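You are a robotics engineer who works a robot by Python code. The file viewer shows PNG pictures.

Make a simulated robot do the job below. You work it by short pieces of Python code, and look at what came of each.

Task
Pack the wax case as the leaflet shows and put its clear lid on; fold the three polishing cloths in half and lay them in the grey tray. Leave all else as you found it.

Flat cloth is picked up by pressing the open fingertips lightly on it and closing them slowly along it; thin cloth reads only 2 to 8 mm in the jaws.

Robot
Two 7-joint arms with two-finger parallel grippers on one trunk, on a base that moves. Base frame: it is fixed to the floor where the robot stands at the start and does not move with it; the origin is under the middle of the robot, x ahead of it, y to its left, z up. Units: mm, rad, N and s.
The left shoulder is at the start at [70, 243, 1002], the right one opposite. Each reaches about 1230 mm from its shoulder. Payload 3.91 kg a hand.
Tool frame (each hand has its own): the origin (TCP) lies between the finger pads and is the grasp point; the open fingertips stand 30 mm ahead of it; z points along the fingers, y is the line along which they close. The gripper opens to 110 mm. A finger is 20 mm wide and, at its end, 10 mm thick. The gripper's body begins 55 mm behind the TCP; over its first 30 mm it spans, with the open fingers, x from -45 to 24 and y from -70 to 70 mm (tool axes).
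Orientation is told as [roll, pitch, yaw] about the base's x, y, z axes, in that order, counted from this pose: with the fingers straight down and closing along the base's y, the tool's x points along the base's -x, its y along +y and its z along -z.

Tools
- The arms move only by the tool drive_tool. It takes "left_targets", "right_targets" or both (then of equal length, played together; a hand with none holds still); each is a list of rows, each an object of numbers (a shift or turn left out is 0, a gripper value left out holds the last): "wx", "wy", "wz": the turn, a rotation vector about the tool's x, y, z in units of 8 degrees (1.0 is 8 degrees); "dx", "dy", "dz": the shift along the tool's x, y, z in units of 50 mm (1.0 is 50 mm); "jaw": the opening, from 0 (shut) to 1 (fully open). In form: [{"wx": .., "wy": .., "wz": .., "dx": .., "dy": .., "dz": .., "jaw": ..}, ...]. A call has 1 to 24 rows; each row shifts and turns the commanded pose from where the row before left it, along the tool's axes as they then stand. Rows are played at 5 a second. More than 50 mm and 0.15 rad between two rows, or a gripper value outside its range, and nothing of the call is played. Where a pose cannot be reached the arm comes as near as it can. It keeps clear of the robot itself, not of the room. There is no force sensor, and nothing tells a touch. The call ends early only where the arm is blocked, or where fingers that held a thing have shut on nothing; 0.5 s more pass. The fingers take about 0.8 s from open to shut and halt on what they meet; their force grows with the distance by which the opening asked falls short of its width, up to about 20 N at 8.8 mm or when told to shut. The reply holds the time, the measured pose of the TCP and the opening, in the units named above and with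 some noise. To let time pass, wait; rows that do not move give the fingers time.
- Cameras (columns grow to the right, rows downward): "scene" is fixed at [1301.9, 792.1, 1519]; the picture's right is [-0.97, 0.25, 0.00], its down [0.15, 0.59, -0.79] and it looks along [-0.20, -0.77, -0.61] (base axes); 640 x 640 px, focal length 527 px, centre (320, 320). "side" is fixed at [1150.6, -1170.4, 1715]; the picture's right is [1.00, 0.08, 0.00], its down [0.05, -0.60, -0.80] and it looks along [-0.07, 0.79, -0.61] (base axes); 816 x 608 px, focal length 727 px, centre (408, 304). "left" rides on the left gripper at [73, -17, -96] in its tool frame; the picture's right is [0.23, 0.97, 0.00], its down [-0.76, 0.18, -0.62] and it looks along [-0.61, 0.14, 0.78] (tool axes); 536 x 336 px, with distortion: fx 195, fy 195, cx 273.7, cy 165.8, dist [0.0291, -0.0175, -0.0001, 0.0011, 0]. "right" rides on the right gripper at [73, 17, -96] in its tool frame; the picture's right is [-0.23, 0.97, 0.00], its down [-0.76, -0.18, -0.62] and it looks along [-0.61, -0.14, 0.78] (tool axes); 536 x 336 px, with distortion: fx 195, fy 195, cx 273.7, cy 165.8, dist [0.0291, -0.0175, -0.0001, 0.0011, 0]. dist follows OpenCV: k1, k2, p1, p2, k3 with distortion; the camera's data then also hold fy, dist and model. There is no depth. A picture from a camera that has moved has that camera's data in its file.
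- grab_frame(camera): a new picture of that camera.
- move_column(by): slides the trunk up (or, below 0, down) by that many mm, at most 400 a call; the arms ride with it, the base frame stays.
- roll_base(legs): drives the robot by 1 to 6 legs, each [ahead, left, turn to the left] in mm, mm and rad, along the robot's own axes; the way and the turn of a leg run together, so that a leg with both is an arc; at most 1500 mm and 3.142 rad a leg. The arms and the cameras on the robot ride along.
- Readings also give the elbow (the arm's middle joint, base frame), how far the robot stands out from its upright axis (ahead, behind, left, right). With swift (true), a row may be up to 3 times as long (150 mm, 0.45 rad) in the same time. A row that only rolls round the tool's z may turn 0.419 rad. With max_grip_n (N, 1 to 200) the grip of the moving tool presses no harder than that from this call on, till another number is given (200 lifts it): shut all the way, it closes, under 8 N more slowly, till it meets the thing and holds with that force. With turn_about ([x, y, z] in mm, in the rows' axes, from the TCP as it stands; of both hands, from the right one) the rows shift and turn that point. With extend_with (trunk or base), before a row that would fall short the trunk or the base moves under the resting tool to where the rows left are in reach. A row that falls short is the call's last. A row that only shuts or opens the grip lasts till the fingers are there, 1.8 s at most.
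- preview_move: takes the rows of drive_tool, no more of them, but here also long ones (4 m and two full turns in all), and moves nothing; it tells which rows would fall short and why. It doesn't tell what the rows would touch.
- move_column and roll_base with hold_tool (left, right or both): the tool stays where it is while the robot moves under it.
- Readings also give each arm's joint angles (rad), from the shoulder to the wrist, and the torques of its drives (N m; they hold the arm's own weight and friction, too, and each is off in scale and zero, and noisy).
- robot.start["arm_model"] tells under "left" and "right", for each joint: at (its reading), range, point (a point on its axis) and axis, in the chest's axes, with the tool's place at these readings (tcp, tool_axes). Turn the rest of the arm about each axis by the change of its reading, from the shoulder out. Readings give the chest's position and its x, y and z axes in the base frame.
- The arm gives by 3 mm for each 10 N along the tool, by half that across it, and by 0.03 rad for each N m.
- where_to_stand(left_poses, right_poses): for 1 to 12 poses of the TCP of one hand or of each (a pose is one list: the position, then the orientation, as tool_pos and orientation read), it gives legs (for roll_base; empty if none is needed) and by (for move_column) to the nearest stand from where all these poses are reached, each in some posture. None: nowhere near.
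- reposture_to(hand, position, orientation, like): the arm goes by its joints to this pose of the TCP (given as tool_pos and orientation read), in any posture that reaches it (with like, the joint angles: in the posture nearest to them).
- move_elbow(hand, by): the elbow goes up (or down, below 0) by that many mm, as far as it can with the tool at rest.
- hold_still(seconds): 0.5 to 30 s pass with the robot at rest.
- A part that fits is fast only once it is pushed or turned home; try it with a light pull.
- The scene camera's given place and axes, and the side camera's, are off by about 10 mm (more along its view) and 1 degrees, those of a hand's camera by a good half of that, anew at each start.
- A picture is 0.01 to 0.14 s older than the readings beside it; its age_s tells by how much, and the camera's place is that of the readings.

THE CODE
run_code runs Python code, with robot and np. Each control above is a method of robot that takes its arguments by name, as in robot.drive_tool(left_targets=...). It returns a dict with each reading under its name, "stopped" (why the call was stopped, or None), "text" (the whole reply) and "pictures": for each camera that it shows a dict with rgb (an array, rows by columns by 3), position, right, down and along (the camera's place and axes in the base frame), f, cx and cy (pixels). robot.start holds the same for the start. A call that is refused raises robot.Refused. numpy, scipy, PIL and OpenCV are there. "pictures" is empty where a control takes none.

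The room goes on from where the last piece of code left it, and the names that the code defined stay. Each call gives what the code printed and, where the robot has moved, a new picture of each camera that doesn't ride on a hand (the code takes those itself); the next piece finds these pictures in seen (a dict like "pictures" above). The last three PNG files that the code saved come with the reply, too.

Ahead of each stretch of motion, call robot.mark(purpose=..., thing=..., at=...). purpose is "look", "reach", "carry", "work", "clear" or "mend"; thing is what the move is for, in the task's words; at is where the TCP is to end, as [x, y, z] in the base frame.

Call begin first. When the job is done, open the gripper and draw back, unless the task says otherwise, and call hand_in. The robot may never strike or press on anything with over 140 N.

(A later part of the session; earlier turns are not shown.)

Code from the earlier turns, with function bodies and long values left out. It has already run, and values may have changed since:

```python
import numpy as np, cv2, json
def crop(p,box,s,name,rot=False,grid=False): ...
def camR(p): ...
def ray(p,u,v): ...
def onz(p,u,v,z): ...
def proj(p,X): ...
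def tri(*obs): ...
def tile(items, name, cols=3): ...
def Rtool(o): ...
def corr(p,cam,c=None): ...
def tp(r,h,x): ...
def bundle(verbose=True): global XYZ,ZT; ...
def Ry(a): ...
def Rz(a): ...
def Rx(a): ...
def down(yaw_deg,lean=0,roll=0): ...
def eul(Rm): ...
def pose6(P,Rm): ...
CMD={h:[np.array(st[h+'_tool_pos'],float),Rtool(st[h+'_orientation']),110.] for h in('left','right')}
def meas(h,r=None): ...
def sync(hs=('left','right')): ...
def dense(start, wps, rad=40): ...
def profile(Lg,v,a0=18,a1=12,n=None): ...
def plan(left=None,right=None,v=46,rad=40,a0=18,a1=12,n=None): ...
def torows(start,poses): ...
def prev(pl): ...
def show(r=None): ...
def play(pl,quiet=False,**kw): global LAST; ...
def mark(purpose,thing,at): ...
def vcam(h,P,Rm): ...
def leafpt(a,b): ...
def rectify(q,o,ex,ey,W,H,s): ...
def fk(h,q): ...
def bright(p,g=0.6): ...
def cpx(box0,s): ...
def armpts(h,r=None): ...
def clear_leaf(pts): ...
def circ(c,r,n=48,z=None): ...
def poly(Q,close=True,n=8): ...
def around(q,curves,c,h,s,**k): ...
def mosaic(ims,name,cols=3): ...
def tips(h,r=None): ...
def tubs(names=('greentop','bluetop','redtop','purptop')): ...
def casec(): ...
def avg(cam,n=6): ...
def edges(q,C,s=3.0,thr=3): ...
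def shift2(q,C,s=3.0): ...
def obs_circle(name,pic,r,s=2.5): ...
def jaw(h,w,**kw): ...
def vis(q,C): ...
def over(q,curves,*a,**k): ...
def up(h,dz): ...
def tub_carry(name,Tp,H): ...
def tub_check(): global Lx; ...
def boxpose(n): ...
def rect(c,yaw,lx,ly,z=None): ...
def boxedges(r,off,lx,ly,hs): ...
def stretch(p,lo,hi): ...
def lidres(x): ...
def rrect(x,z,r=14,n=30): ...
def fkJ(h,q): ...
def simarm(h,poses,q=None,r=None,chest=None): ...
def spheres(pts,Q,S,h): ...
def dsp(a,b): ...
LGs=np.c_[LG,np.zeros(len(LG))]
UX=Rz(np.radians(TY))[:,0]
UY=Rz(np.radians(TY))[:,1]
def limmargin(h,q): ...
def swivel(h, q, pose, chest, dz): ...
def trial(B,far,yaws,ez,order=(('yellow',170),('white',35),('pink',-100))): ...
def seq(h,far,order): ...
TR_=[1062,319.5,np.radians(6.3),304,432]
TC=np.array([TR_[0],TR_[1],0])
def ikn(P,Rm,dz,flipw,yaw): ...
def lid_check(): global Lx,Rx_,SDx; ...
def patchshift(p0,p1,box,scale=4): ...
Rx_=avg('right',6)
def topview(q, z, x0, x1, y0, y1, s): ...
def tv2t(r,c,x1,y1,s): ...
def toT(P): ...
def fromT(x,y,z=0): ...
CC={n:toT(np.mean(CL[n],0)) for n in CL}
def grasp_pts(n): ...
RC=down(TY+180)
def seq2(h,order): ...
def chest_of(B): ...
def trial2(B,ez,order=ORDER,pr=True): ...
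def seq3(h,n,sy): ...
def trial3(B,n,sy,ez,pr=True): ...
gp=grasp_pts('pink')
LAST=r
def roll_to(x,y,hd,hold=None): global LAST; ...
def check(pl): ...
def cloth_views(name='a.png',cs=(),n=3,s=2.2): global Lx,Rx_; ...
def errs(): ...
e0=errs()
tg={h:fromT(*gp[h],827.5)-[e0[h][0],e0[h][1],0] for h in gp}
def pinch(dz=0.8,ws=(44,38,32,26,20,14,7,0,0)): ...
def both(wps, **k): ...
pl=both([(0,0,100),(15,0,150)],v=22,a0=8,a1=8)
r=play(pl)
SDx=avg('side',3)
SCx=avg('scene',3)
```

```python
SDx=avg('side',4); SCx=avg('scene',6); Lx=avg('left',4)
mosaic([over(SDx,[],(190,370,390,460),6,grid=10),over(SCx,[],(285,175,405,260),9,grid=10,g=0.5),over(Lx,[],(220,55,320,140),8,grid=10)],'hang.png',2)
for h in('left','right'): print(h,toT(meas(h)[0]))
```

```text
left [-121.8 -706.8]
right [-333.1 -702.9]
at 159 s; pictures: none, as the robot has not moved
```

View /workdir/runs/start0/hang.png

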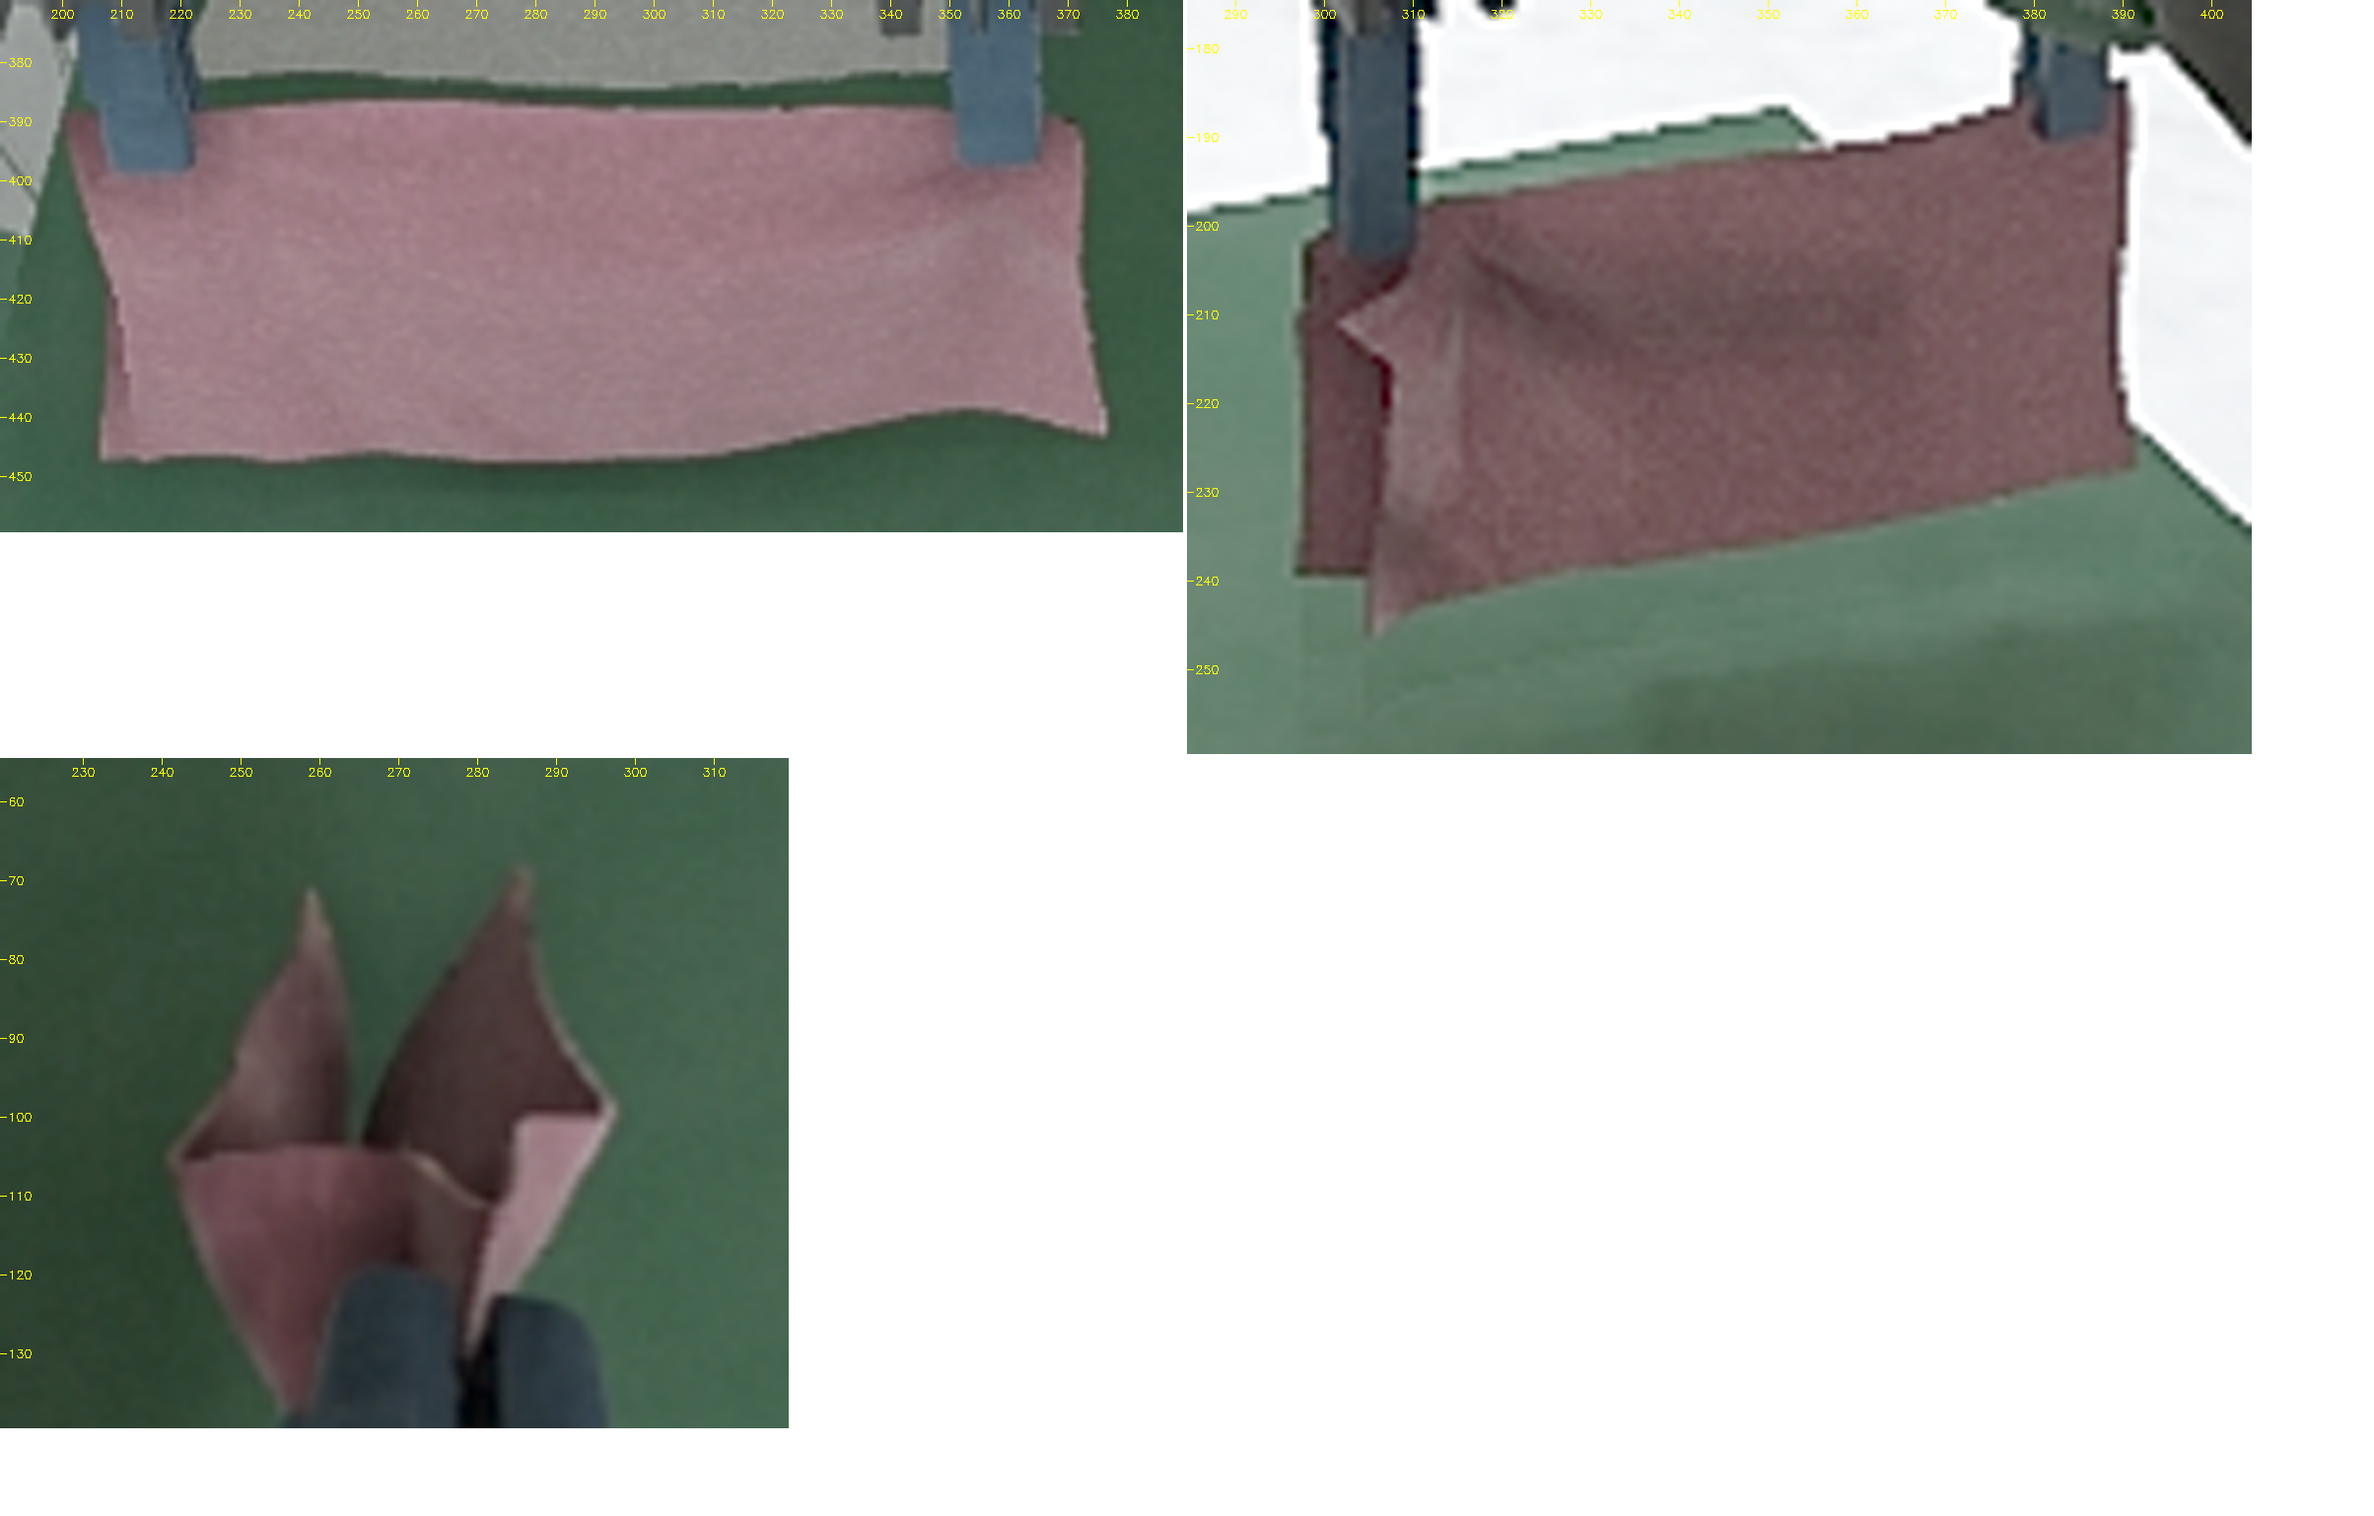

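```python
def onplaneY(q,u,v,yT):
    d=ray(q,u,v); o=np.array(q['position']); return o+d*(yT-(o-TC)@UY)/(d@UY)
qS,qC,qL=corr(SDx,'side'),corr(SCx,'scene'),corr(Lx,'left')
for nm,X in(('near',onplaneY(qS,206.5,447.5,-703)),('mid',onplaneY(qS,280,447.5,-705)),('crease',onplaneY(qS,280,387,-705)),('far -y',tri((qS,376.7,443),(qC,296.7,239.5),(qL,286,67))[0]),('far +y',tri((qC,305,246.5),(qL,259,70.5))[0])):
    print(nm,toT(X),round(X[2]-(LAST['left_tool_pos'][2]-30),1))
def pair(wps,**k):
    # wps: (x,y,z) of the middle between the hands, in table axes; the hands keep their offsets along x
    T={h:toT(CMD[h][0]) for h in('left','right')}; half=np.linalg.norm(T['left']-T['right'])/2
    return plan(**{h:[(fromT(w[0]+s*half,w[1],w[2]),)+tuple(w[3:]) for w in wps] for h,s in(('left',1),('right',-1))},**k)
pl=pair([(0,-370,1006),(-2,-198,1006),(-2,-198,965)],rad=45,v=36,a0=9,a1=8); d=check(pl); r=prev(pl)
if d.min()>25 and 'every row is in reach' in r['text']:
    mark('carry','pink cloth',fromT(104,-84,838))
    r=play(pl)
    cloth_views(cs=[rrect(TR_,839)])
```

```text
near [-367.6 -703. ] -118.5
mid [-251.4 -705. ] -120.4
crease [-237.4 -705. ] 12.0
far -y [ -97.2 -713.2] -106.1
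far +y [-109.4 -684.6] -114.3
self/L/R [ 57. 111.  76.] [11  0 18] of 21 lim [(2, 0.3), (4, 0.24)] end elbows [array([ 898.,  527., 1244.]), array([ 880., -375., 1216.])]
21 rows: every row is in reach
left [1186.4  138.1  965.2] ori [   0.     0.2 -173.8] w 2.4 err [-0.9  4.   0.2] [ 0.  -0.2 -0.1] elb [886.0, 537.0, 1256.0] q [1.5, 0.73, -1.7, 1.61, -1.65, 1.39, 1.14]
right [975.5 112.1 964.5] ori [   0.     0.2 -173.8] w 2.9 err [-0.7  1.3 -0.5] [ 0.  -0.2 -0.1] elb [869.0, -376.0, 1233.0] q [1.47, 0.24, -1.71, 1.81, 1.42, -1.44, -1.79]
t 164.3 base [317.7, 36.0, -0.13] chest [332.2, 35.2, 1292.3] stopped None
at 165 s; pictures: scene, side, a.png
```

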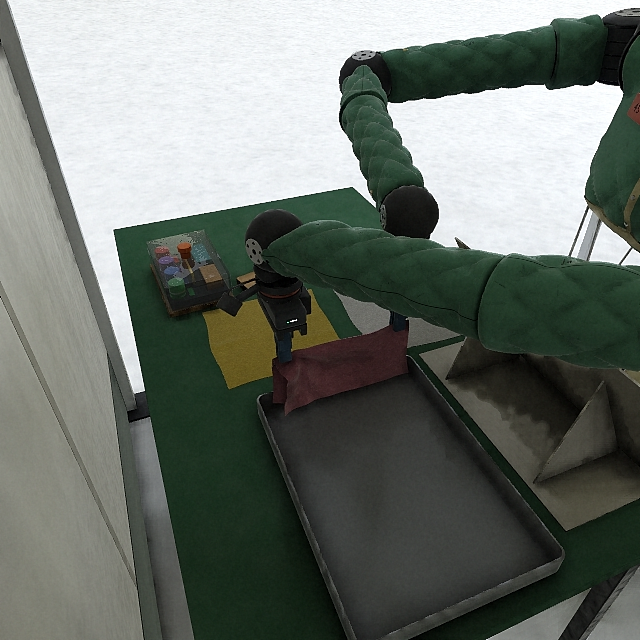

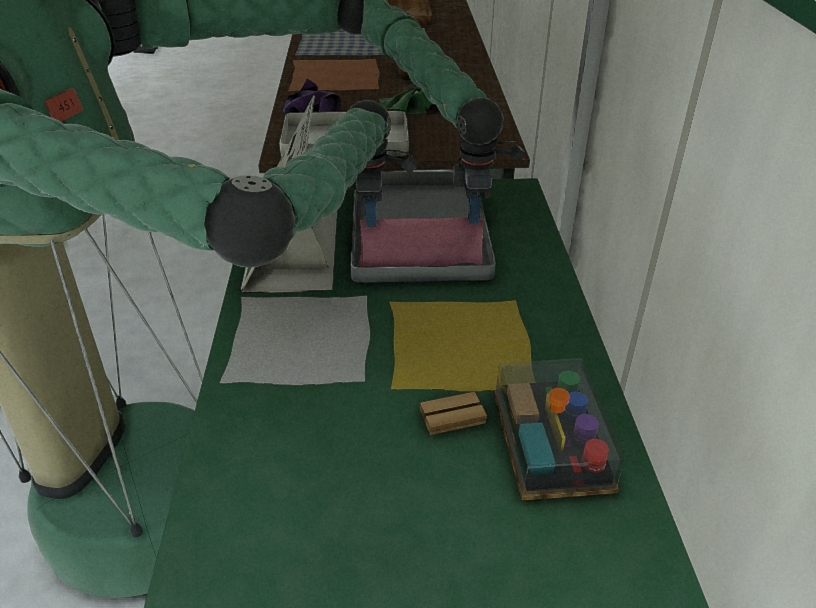

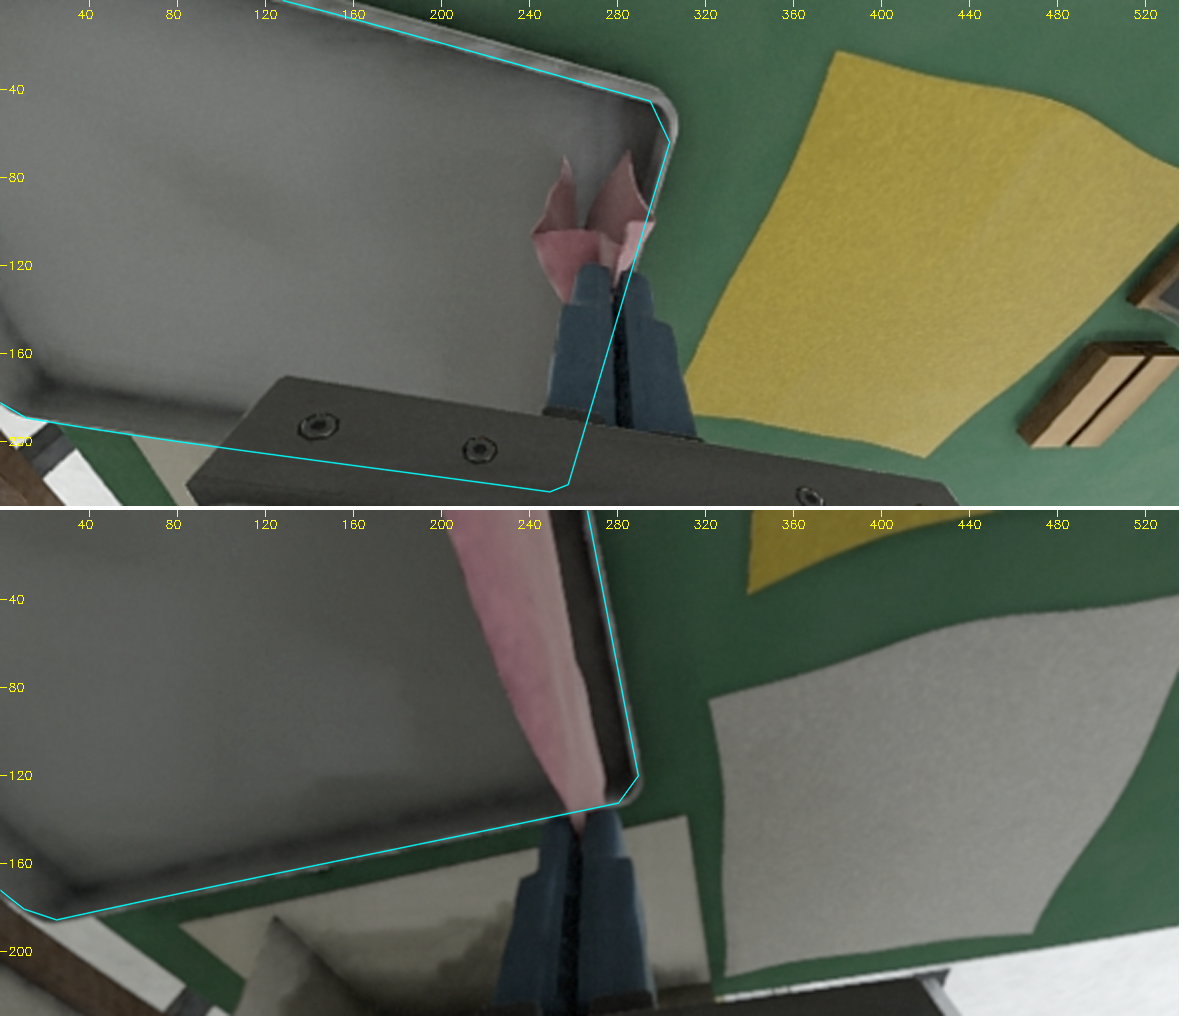

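```python
def pair2(wps,e,half=105.8,**k):
    return plan(**{h:[(fromT(w[0]+s*half,w[1],w[2])-e[h],)+tuple(w[3:]) for w in wps] for h,s in(('left',1),('right',-1))},**k)
eP={h:v*[1,1,0] for h,v in errs().items()}
pl=pair2([(2,-198,951),(2,-173,942),(2,-148,927),(2,-123,903)],eP,rad=12,v=13,a0=7,a1=7); d=check(pl)
r=play(pl)
cloth_views(s=2.2)
SDx=avg('side',3); SCx=avg('scene',4)
mosaic([over(SDx,[],(340,165,510,295),5,grid=20),over(SCx,[],(245,320,445,470),5,grid=20,g=0.55)],'b.png',2)
```

```text
self/L/R [ 56. 114.  65.] [8 8 8] of 9 lim [(6, 0.63), (2, 0.5)] end elbows [array([ 877.,  572., 1219.]), array([ 893., -299., 1184.])]
left [1182.6  207.1  903.2] ori [   0.     0.2 -173.8] w 2.4 err [-0.9  2.   0.2] [ 0.  -0.2 -0.1] elb [860.0, 575.0, 1235.0] q [1.44, 0.81, -1.74, 1.61, -1.68, 1.31, 1.06]
right [972.6 185.8 902.1] ori [   0.1    0.  -173.8] w 2.9 err [-0.4  1.2 -0.9] [-0.1 -0.  -0.1] elb [881.0, -302.0, 1193.0] q [1.4, 0.1, -1.75, 1.68, 1.37, -1.4, -1.76]
t 168.3 base [317.7, 36.0, -0.13] chest [332.1, 36.6, 1291.3] stopped None
at 168 s; pictures: scene, side, a.png
```

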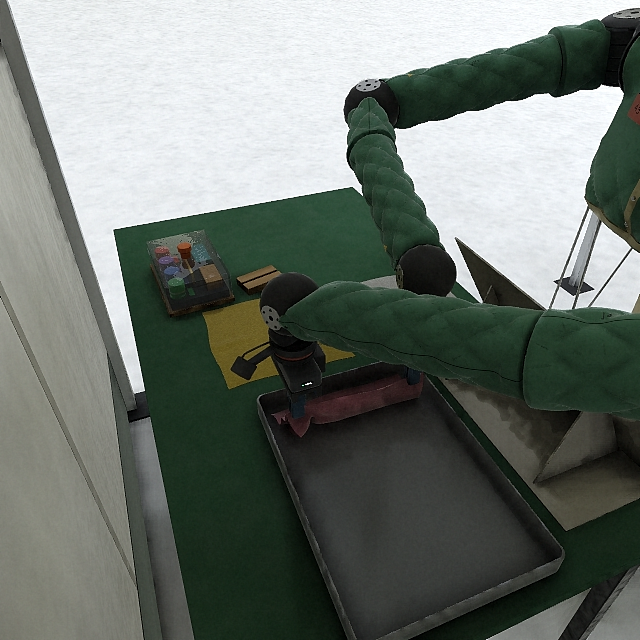

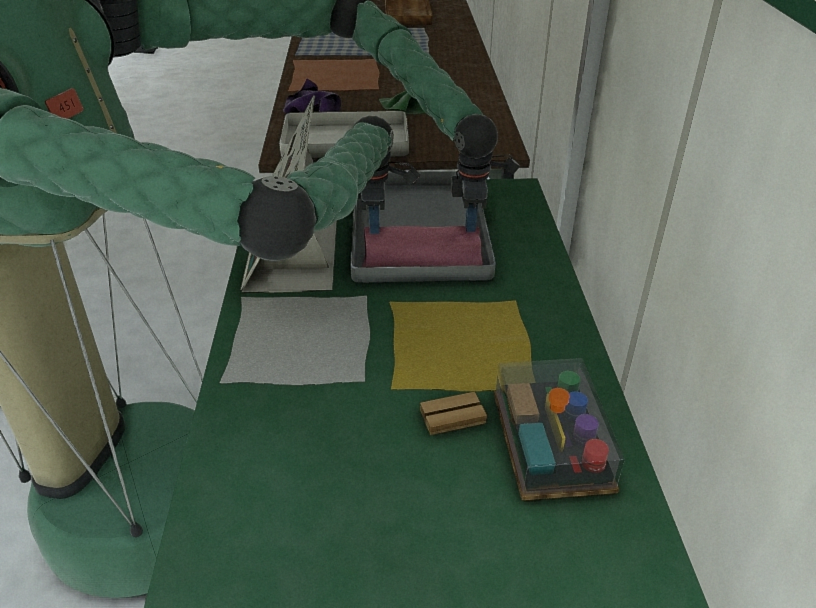

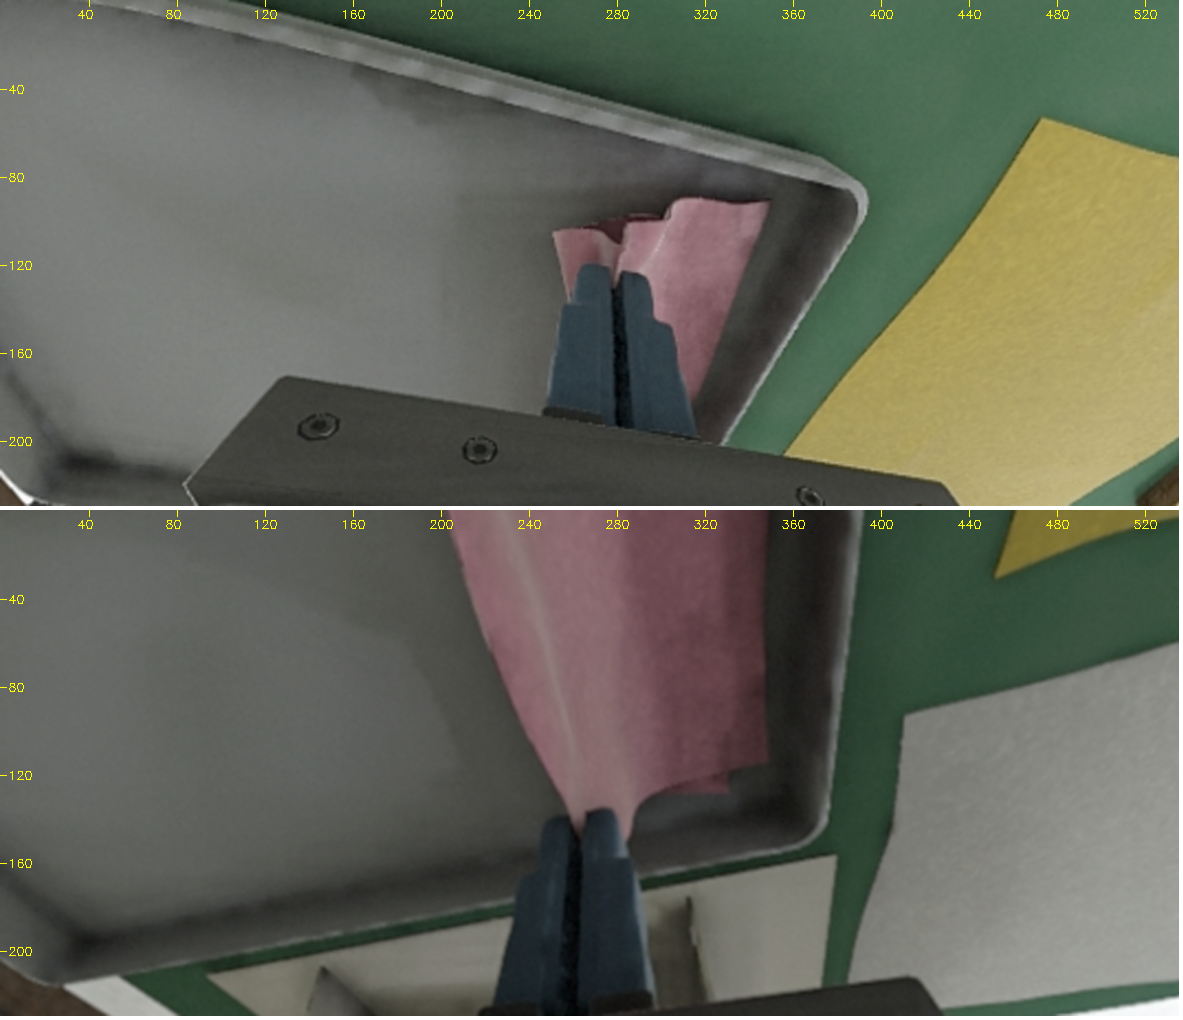

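```python
qR,qL=corr(Rx_,'right'),corr(Lx,'left')
print('top',toT(onz(qR,348.6,115,806)),'bottom',toT(onz(qR,331,128.6,804)),'far top',toT(onz(qL,350,91.5,806)))
pl=pair2([(2,-101,873),(2,-86,848),(2,-74,840)],eP,rad=10,v=12,a0=7,a1=5); d=check(pl)
r=play(pl)
cloth_views(s=2.2)
```

```text
top [-127.5 -203.1] bottom [-140.4 -185.4] far top [ 132.9 -195.1]
self/L/R [ 56. 103.  37.] [0 6 7] of 8 lim [(6, 0.71), (2, 0.4)] end elbows [array([ 860.,  593., 1197.]), array([ 891., -245., 1145.])]
left [1177.5  255.2  841.8] ori [   0.1    0.2 -173.8] w 2.4 err [-0.6  1.4  1.8] [-0.1 -0.2 -0.1] elb [841.0, 595.0, 1210.0] q [1.37, 0.85, -1.75, 1.57, -1.72, 1.23, 1.0]
right [967.2 234.8 839.1] ori [   0.1    0.  -173.8] w 2.9 err [-0.4  1.5 -0.9] [-0.1 -0.  -0.1] elb [878.0, -248.0, 1156.0] q [1.33, -0.0, -1.8, 1.56, 1.31, -1.35, -1.76]
t 170.8 base [317.7, 36.0, -0.13] chest [331.3, 37.3, 1292.5] stopped None
at 171 s; pictures: scene, side, a.png
```

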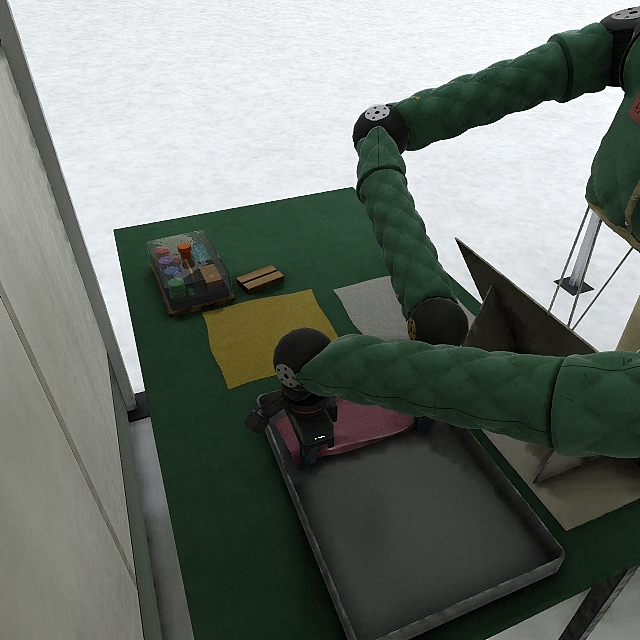

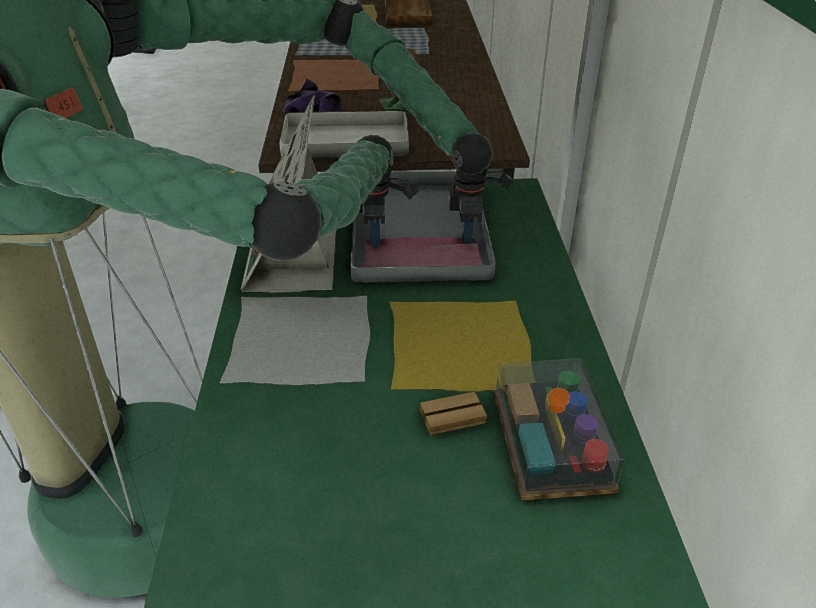

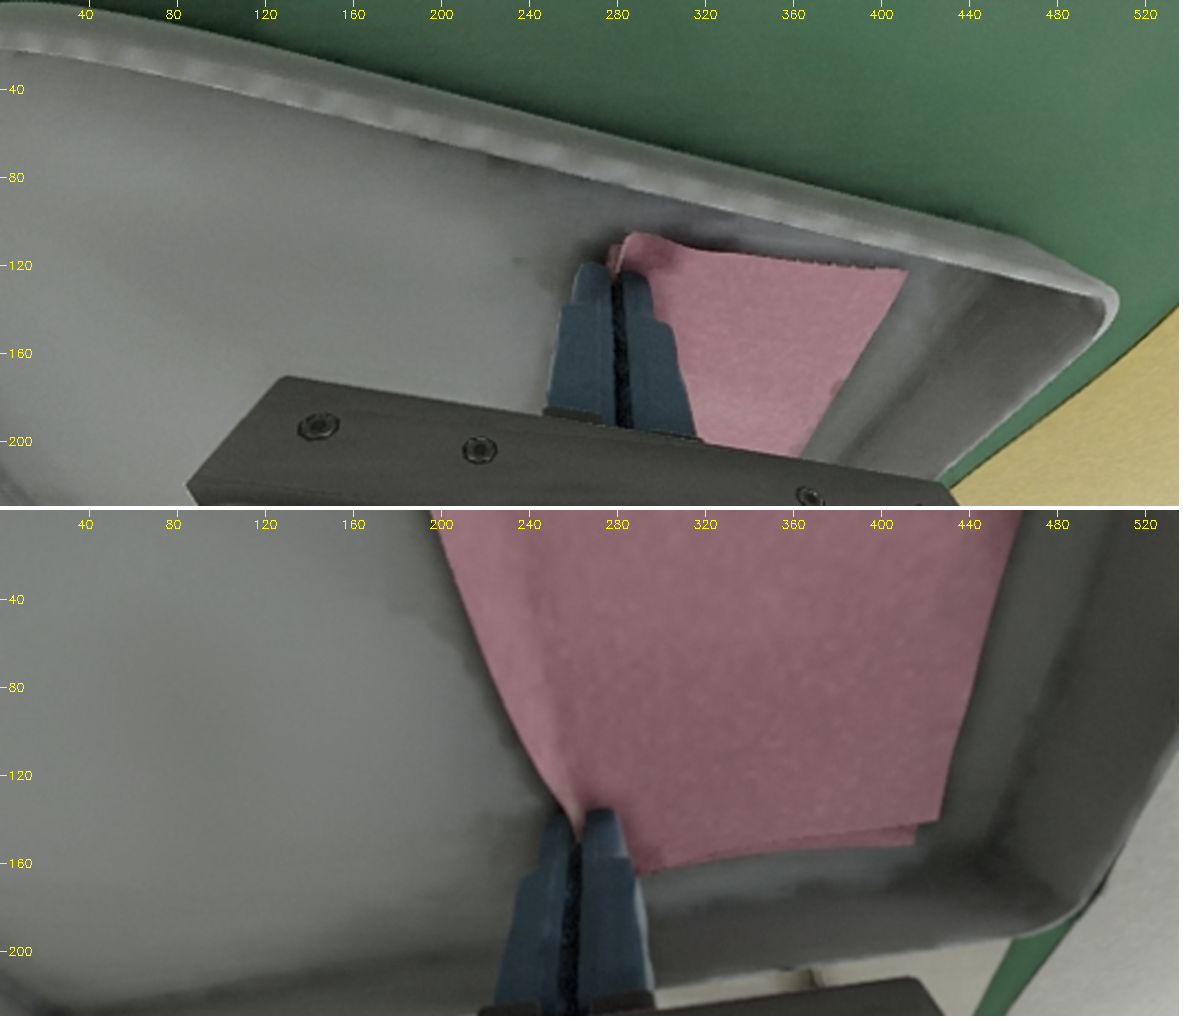

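```python
def release(w=24,dy=7):
    return play({h:[[CMD[h][0]+UY*dy*0.5,CMD[h][1],w],[CMD[h][0]+UY*dy+[0,0,1],CMD[h][1],w],[CMD[h][0]+UY*dy+[0,0,2],CMD[h][1],w],[CMD[h][0]+UY*dy+[0,0,4],CMD[h][1],w]] for h in('left','right')},quiet=True)
mark('clear','pink cloth',up('left',75))
release()
r=play(plan(**{h:[(up(h,40),),(up(h,75)-UY*25,None,50)] for h in('left','right')},v=30,a0=10,a1=12,rad=20))
cloth_views(s=2.2)
def tray_top(name='b.png',n=3):
    ims=[]
    for cam in('scene','side'):
        ims.append(topview(corr(bright(avg(cam,n),0.7),cam),806,-170,170,-235,235,2))
    mosaic(ims,name,2)
tray_top('top1.png')
```

```text
left [1178.7  238.4  919.2] ori [   0.4    0.2 -173.8] w 50.4 err [-1.4  2.5  0.2] [-0.4 -0.2 -0.1] elb [843.0, 599.0, 1244.0] q [1.46, 0.86, -1.74, 1.63, -1.67, 1.31, 1.03]
right [968.5 218.  917.9] ori [   0.2   -0.1 -173.8] w 50.2 err [-1.1  2.6 -1.1] [-0.2  0.1 -0.1] elb [886.0, -273.0, 1201.0] q [1.41, 0.04, -1.74, 1.65, 1.39, -1.41, -1.75]
t 173.4 base [317.7, 36.0, -0.13] chest [331.9, 37.2, 1291.7] stopped None
at 173 s; pictures: scene, side, a.png, top1.png
```

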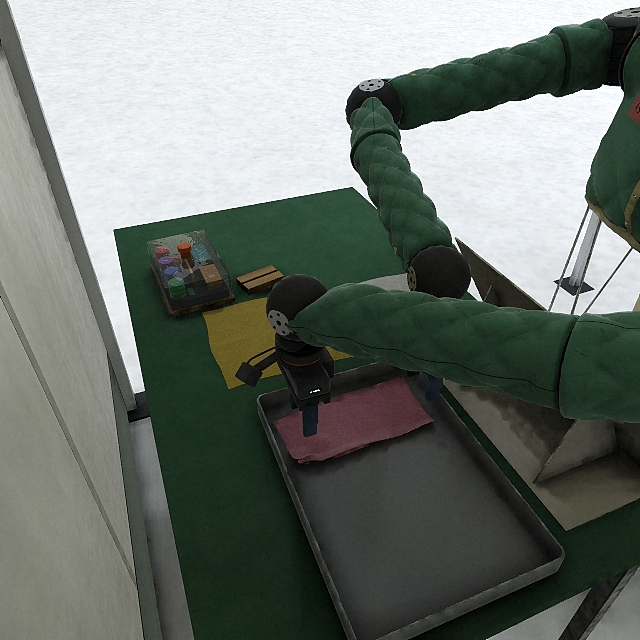

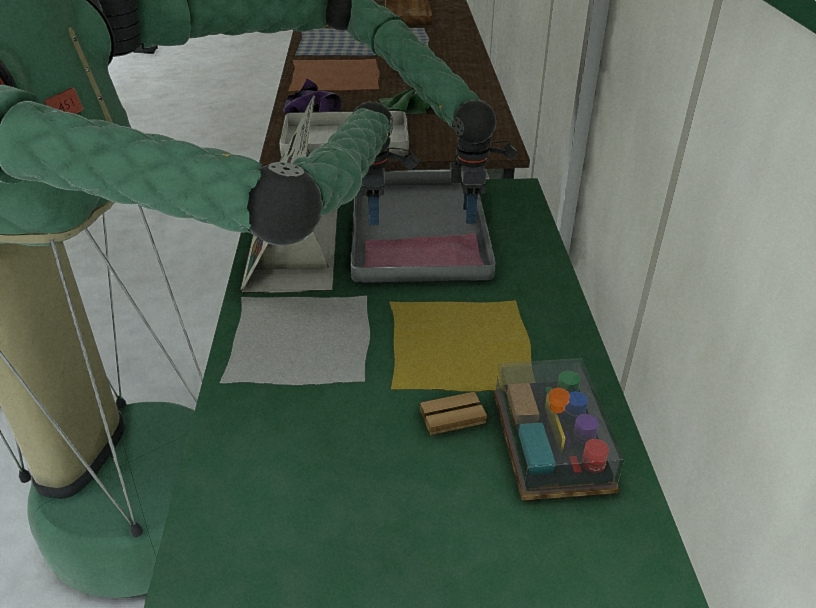

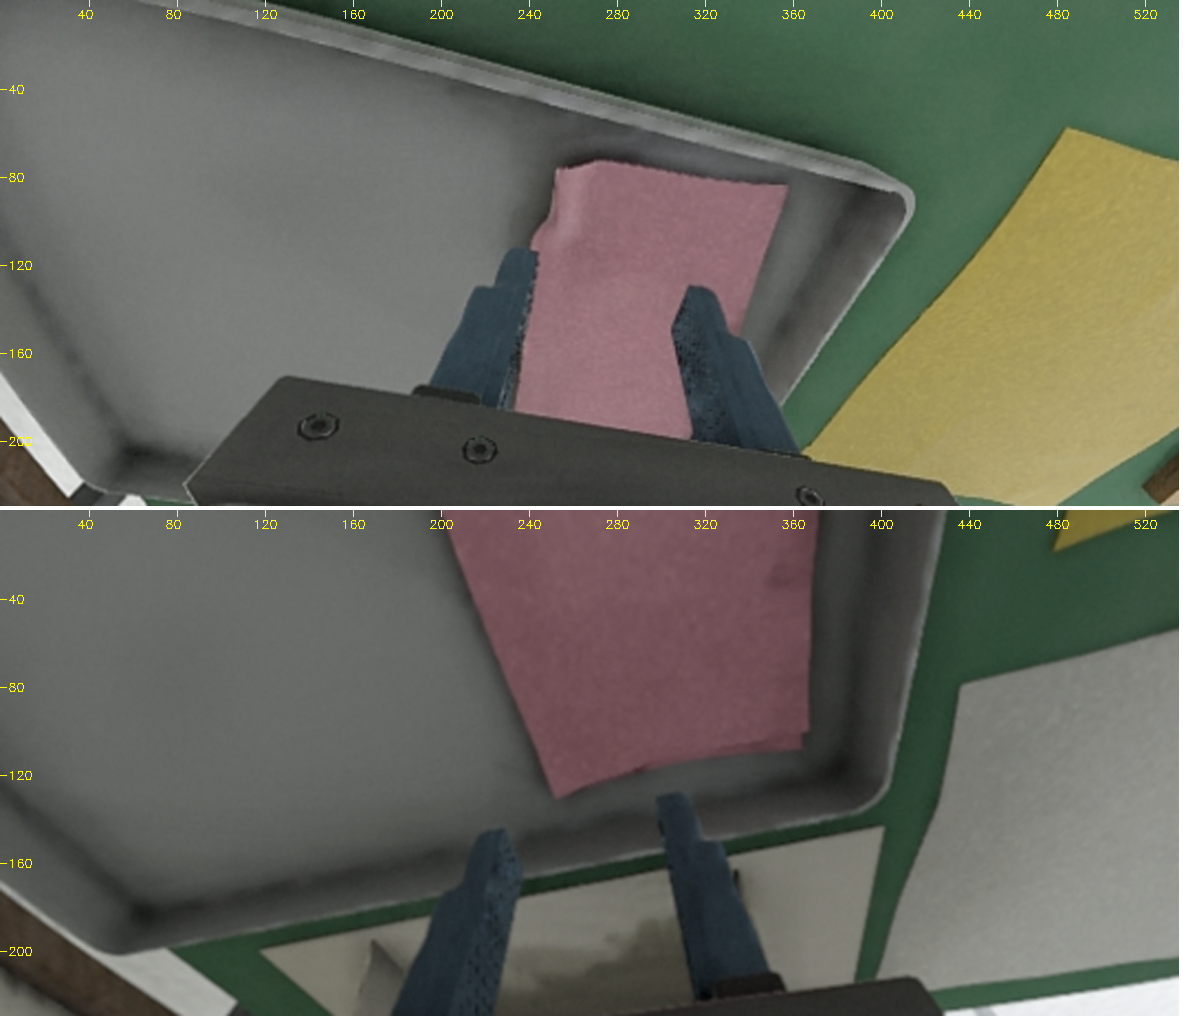

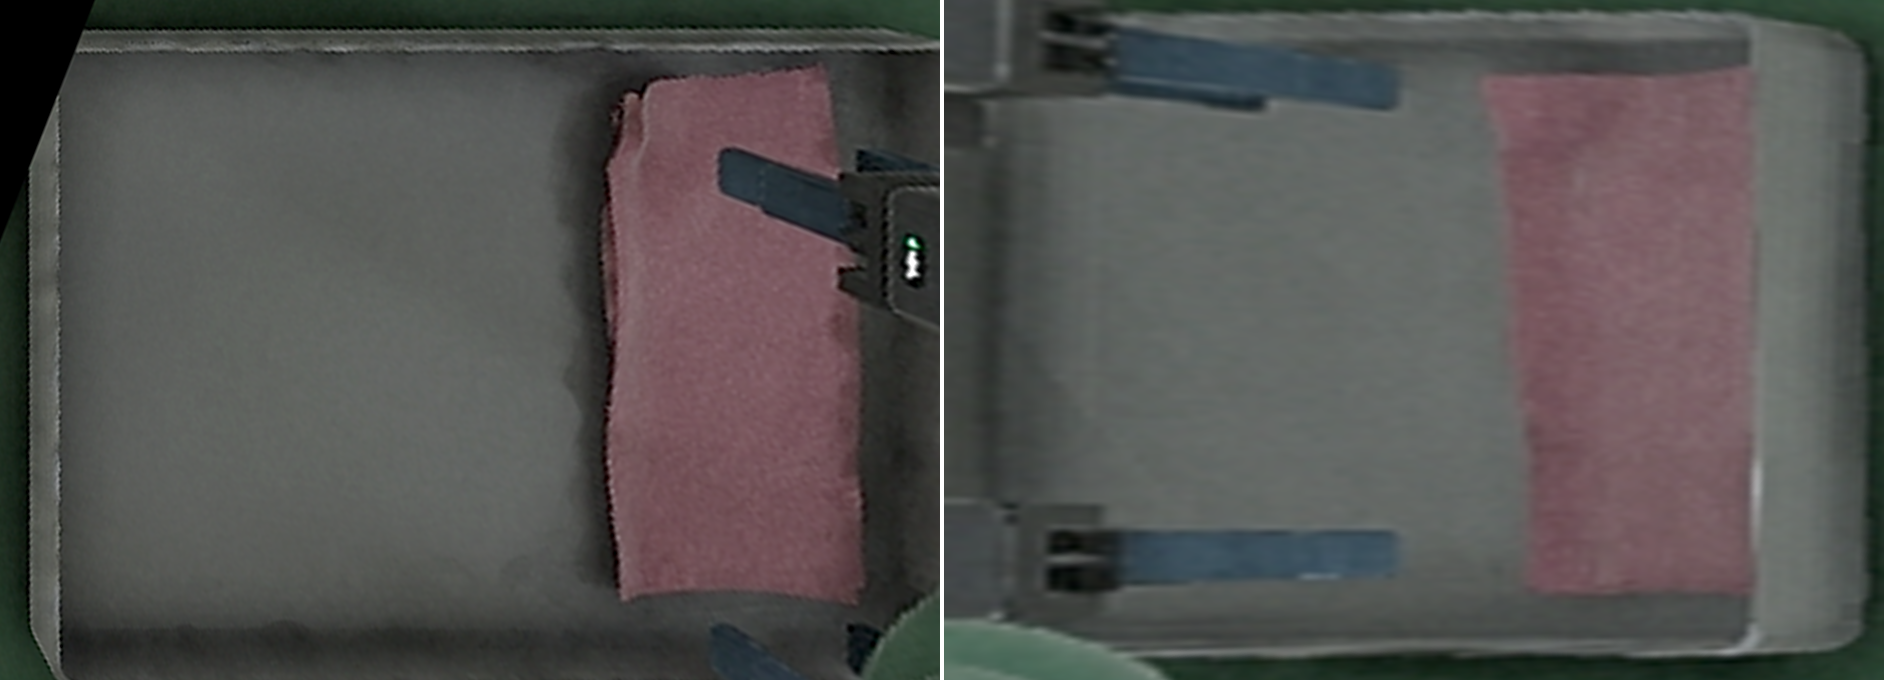

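```python
SDx=avg('side',4); SCx=avg('scene',8); Lx=avg('left',4); Rx_=avg('right',4)
mosaic([over(SCx,[],(268,395,378,480),8,grid=10,g=0.55),over(Lx,[],(225,55,370,165),6,grid=10),over(SDx,[],(400,215,500,275),8,grid=10,g=0.55)],'pleat.png',2)
```

```text
at 173 s; pictures: pleat.png
```

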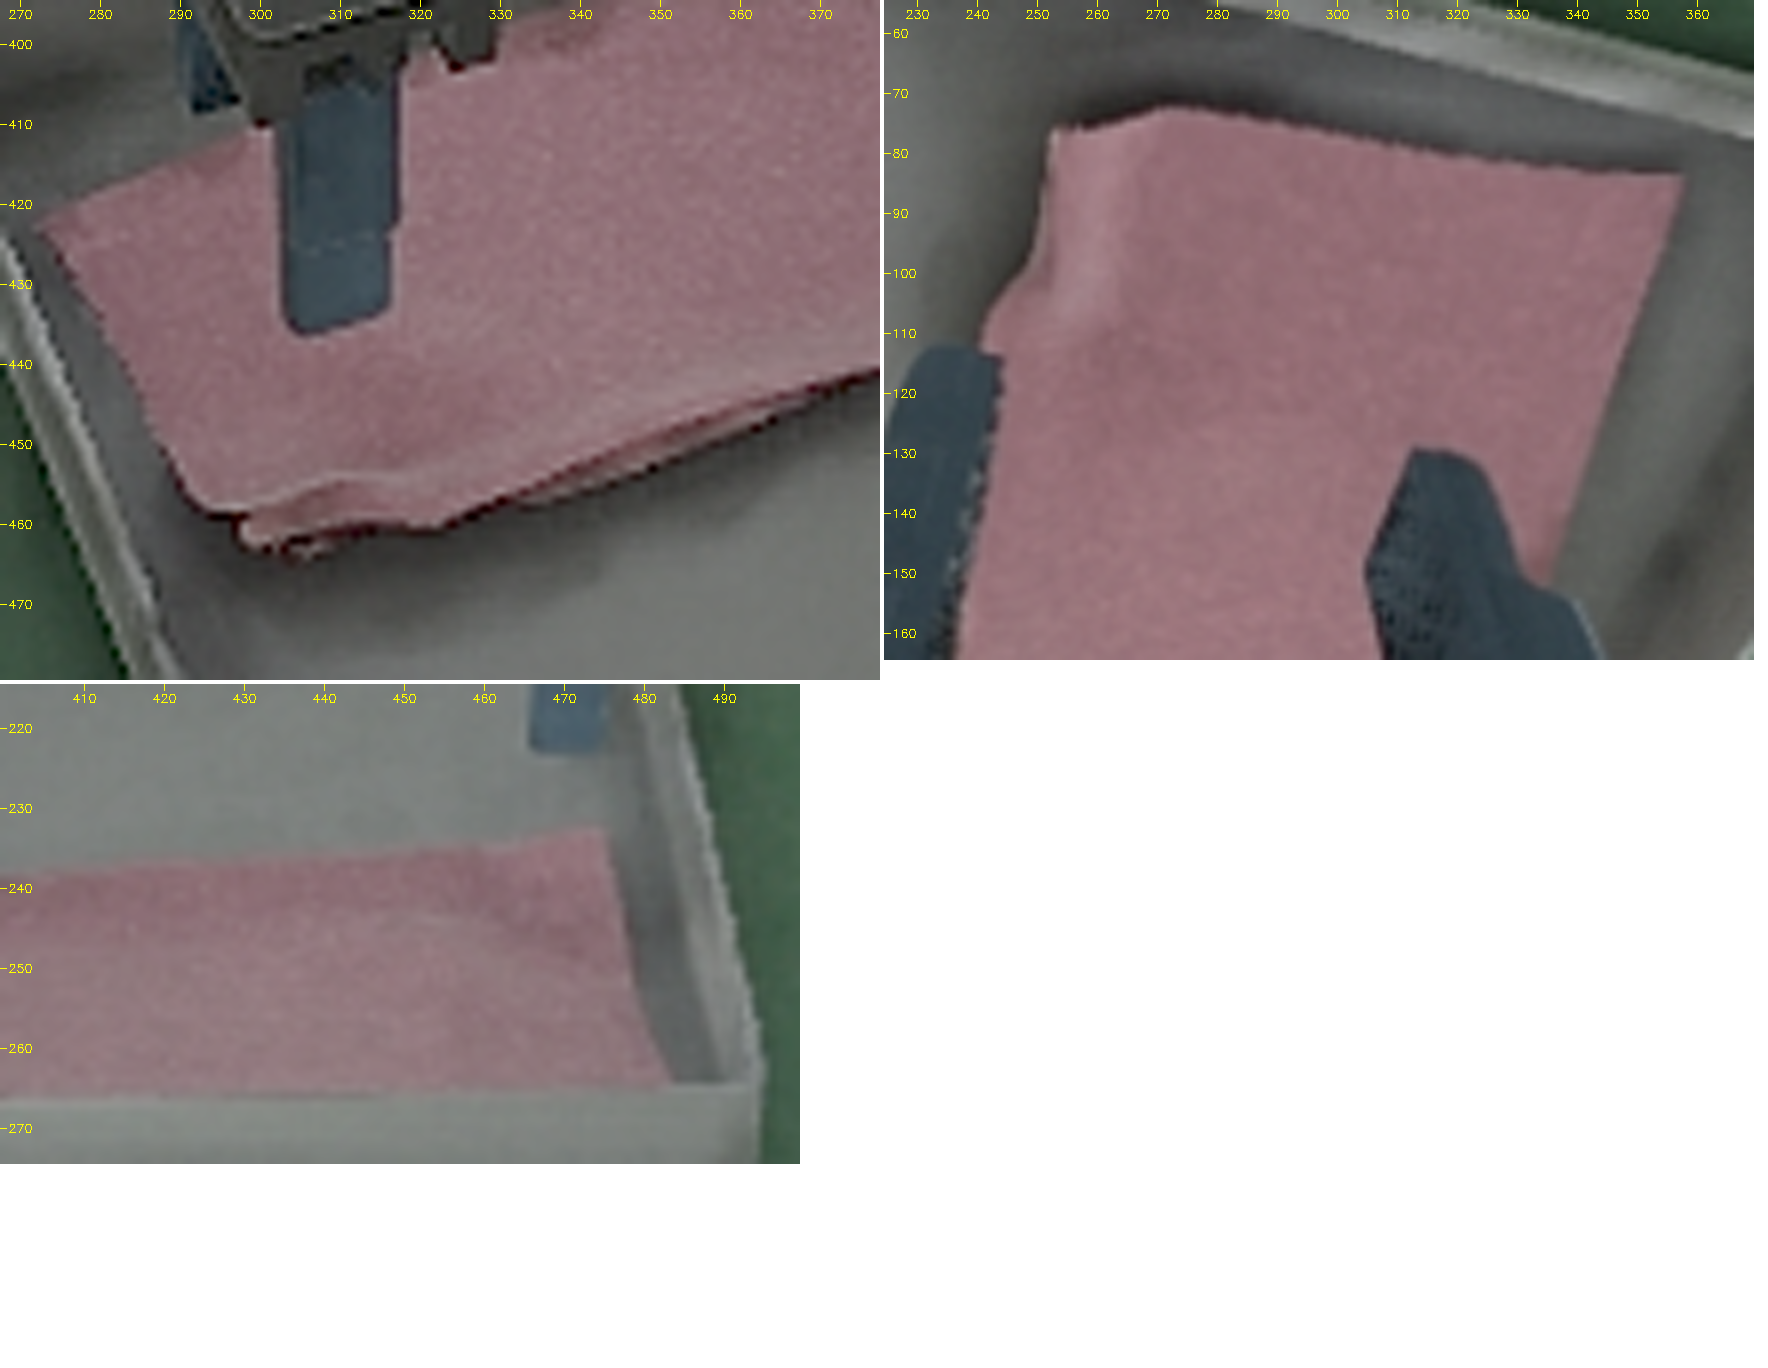

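```python
qS,qC,qL,qR=corr(SDx,'side'),corr(SCx,'scene'),corr(Lx,'left'),corr(Rx_,'right')
X,e=tri((qC,272,422.5),(qL,358,84)); print('far free corner',toT(X),X[2],e)
X,e=tri((qC,294,457.5),(qL,262,75),(qS,475,232.5)); print('far crease top',toT(X),X[2],e)
def grasp_pts(n):
    cx,cy=CC[n]; return dict(right=np.array([cx-102,cy+0.5]),left=np.array([cx+117,cy-3.0]))
def seqW(h,n,lay):
    sg=1 if h=='left' else -1; g=grasp_pts(n)[h]; hf=109.5
    pre=[fromT(sg*hf+10,-300,930),fromT(g[0],g[1]-5,900)] if n=='white' else [fromT(*g,930)]
    mid=[fromT(g[0]+15,g[1],945),fromT(sg*hf,-345,1006)] if n=='white' else [fromT(*g,945),fromT(sg*hf+20,-290,1006)]
    return pre+[fromT(*g,828)]+mid+[fromT(sg*hf+3,y,z) for y,z in lay]
def trial4(B,n,lay,ez=(None,None),pr=True):
    Bn=np.array([*LAST['robot x, y, heading'][:2],np.degrees(LAST['robot x, y, heading'][2]),LAST['chest position'][2]]); O={}
    for h,e in zip(('left','right'),ez):
        q=np.array(LAST[h+'_joint angles'])
        if e is not None: q=swivel(h,q,CMD[h][:2],chest_of(Bn),e)
        for t in np.linspace(0,1,6): q=simarm(h,[CMD[h]],q,chest=chest_of(Bn+(np.array(B)-Bn)*t))[0][0]
        pts=[CMD[h][0]]+seqW(h,n,lay)
        O[h]=simarm(h,[(a+(b-a)*t,RC) for a,b in zip(pts,pts[1:]) for t in(0.33,0.67,1)],q,chest=chest_of(B))
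    sl=[spheres(o[1],o[3],o[4],'left') for o in O['left']]; sr=[spheres(o[1],o[3],o[4],'right') for o in O['right']]
    d=np.array([[dsp(a,b),dsp(a,LGs),dsp(b,LGs)] for a,b in zip(sl,sr)])
    lm={h:np.min([limmargin(h,o[0]) for o in O[h]],0) for h in O}
    q4=min(o[0][3] for h in O for o in O[h])
    score=min(min(v.min() for v in lm.values())*400,d[:,0].min(),d[:,1:].min(),(q4-0.55)*200)
    if pr: print(n,B,ez,'score %.0f'%score,'self/L/R',d.min(0).round(),d.argmin(0)//3,'lim',[(int(np.argmin(v))+1,round(float(v.min()),2)) for h,v in lm.items()],'q4 %.2f'%q4)
    return score
layW=[(-64,1006),(-64,951),(11,903),(60,840),(60,920)]
Bn=(317.7,36,-7.45,1291.7)
for ez in((None,None),(None,-30),(None,10),(None,40)): trial4(Bn,'white',layW,ez)
res=[(trial4(B,'white',layW,pr=False),B) for B in[(x,y,hd,z) for x in(290,320,350) for y in(36,100,160) for hd in(-12,-7.45,0) for z in(1291.7,1370)]]
for sc,B in sorted(res,key=lambda t:-t[0])[:5]: trial4(B,'white',layW)
```

```text
far free corner [ 138.  -176.2] 805.7575661559588 [0.2 0.2]
far crease top [129.5 -74.1] 829.5781374947031 [2.3 1.4 2.9]
white (317.7, 36, -7.45, 1291.7) (None, None) score 13 self/L/R [46. 62. 13.] [9 2 8] lim [(6, 0.58), (4, 0.12)] q4 1.31
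white (317.7, 36, -7.45, 1291.7) (None, -30) score 39 self/L/R [46. 62. 39.] [9 2 1] lim [(6, 0.58), (2, 0.11)] q4 1.31
white (317.7, 36, -7.45, 1291.7) (None, 10) score 33 self/L/R [46. 62. 39.] [9 2 1] lim [(6, 0.58), (2, 0.08)] q4 1.31
white (317.7, 36, -7.45, 1291.7) (None, 40) score 20 self/L/R [46. 62. 39.] [9 2 1] lim [(6, 0.58), (2, 0.05)] q4 1.31
white (320, 36, 0, 1370) (None, None) score 39 self/L/R [45. 49. 39.] [9 2 1] lim [(2, 0.64), (4, 0.13)] q4 1.23
white (320, 100, 0, 1370) (None, None) score 39 self/L/R [58. 51. 39.] [9 2 1] lim [(2, 0.52), (4, 0.11)] q4 1.15
white (320, 160, 0, 1370) (None, None) score 39 self/L/R [59. 51. 39.] [0 2 1] lim [(2, 0.42), (4, 0.11)] q4 1.06
white (350, 100, -7.45, 1370) (None, None) score 39 self/L/R [59. 71. 39.] [0 2 1] lim [(6, 0.64), (4, 0.11)] q4 1.36
white (350, 160, -7.45, 1370) (None, None) score 39 self/L/R [59. 71. 39.] [0 2 1] lim [(2, 0.57), (4, 0.11)] q4 1.28
at 173 s; pictures: none, as the robot has not moved
```

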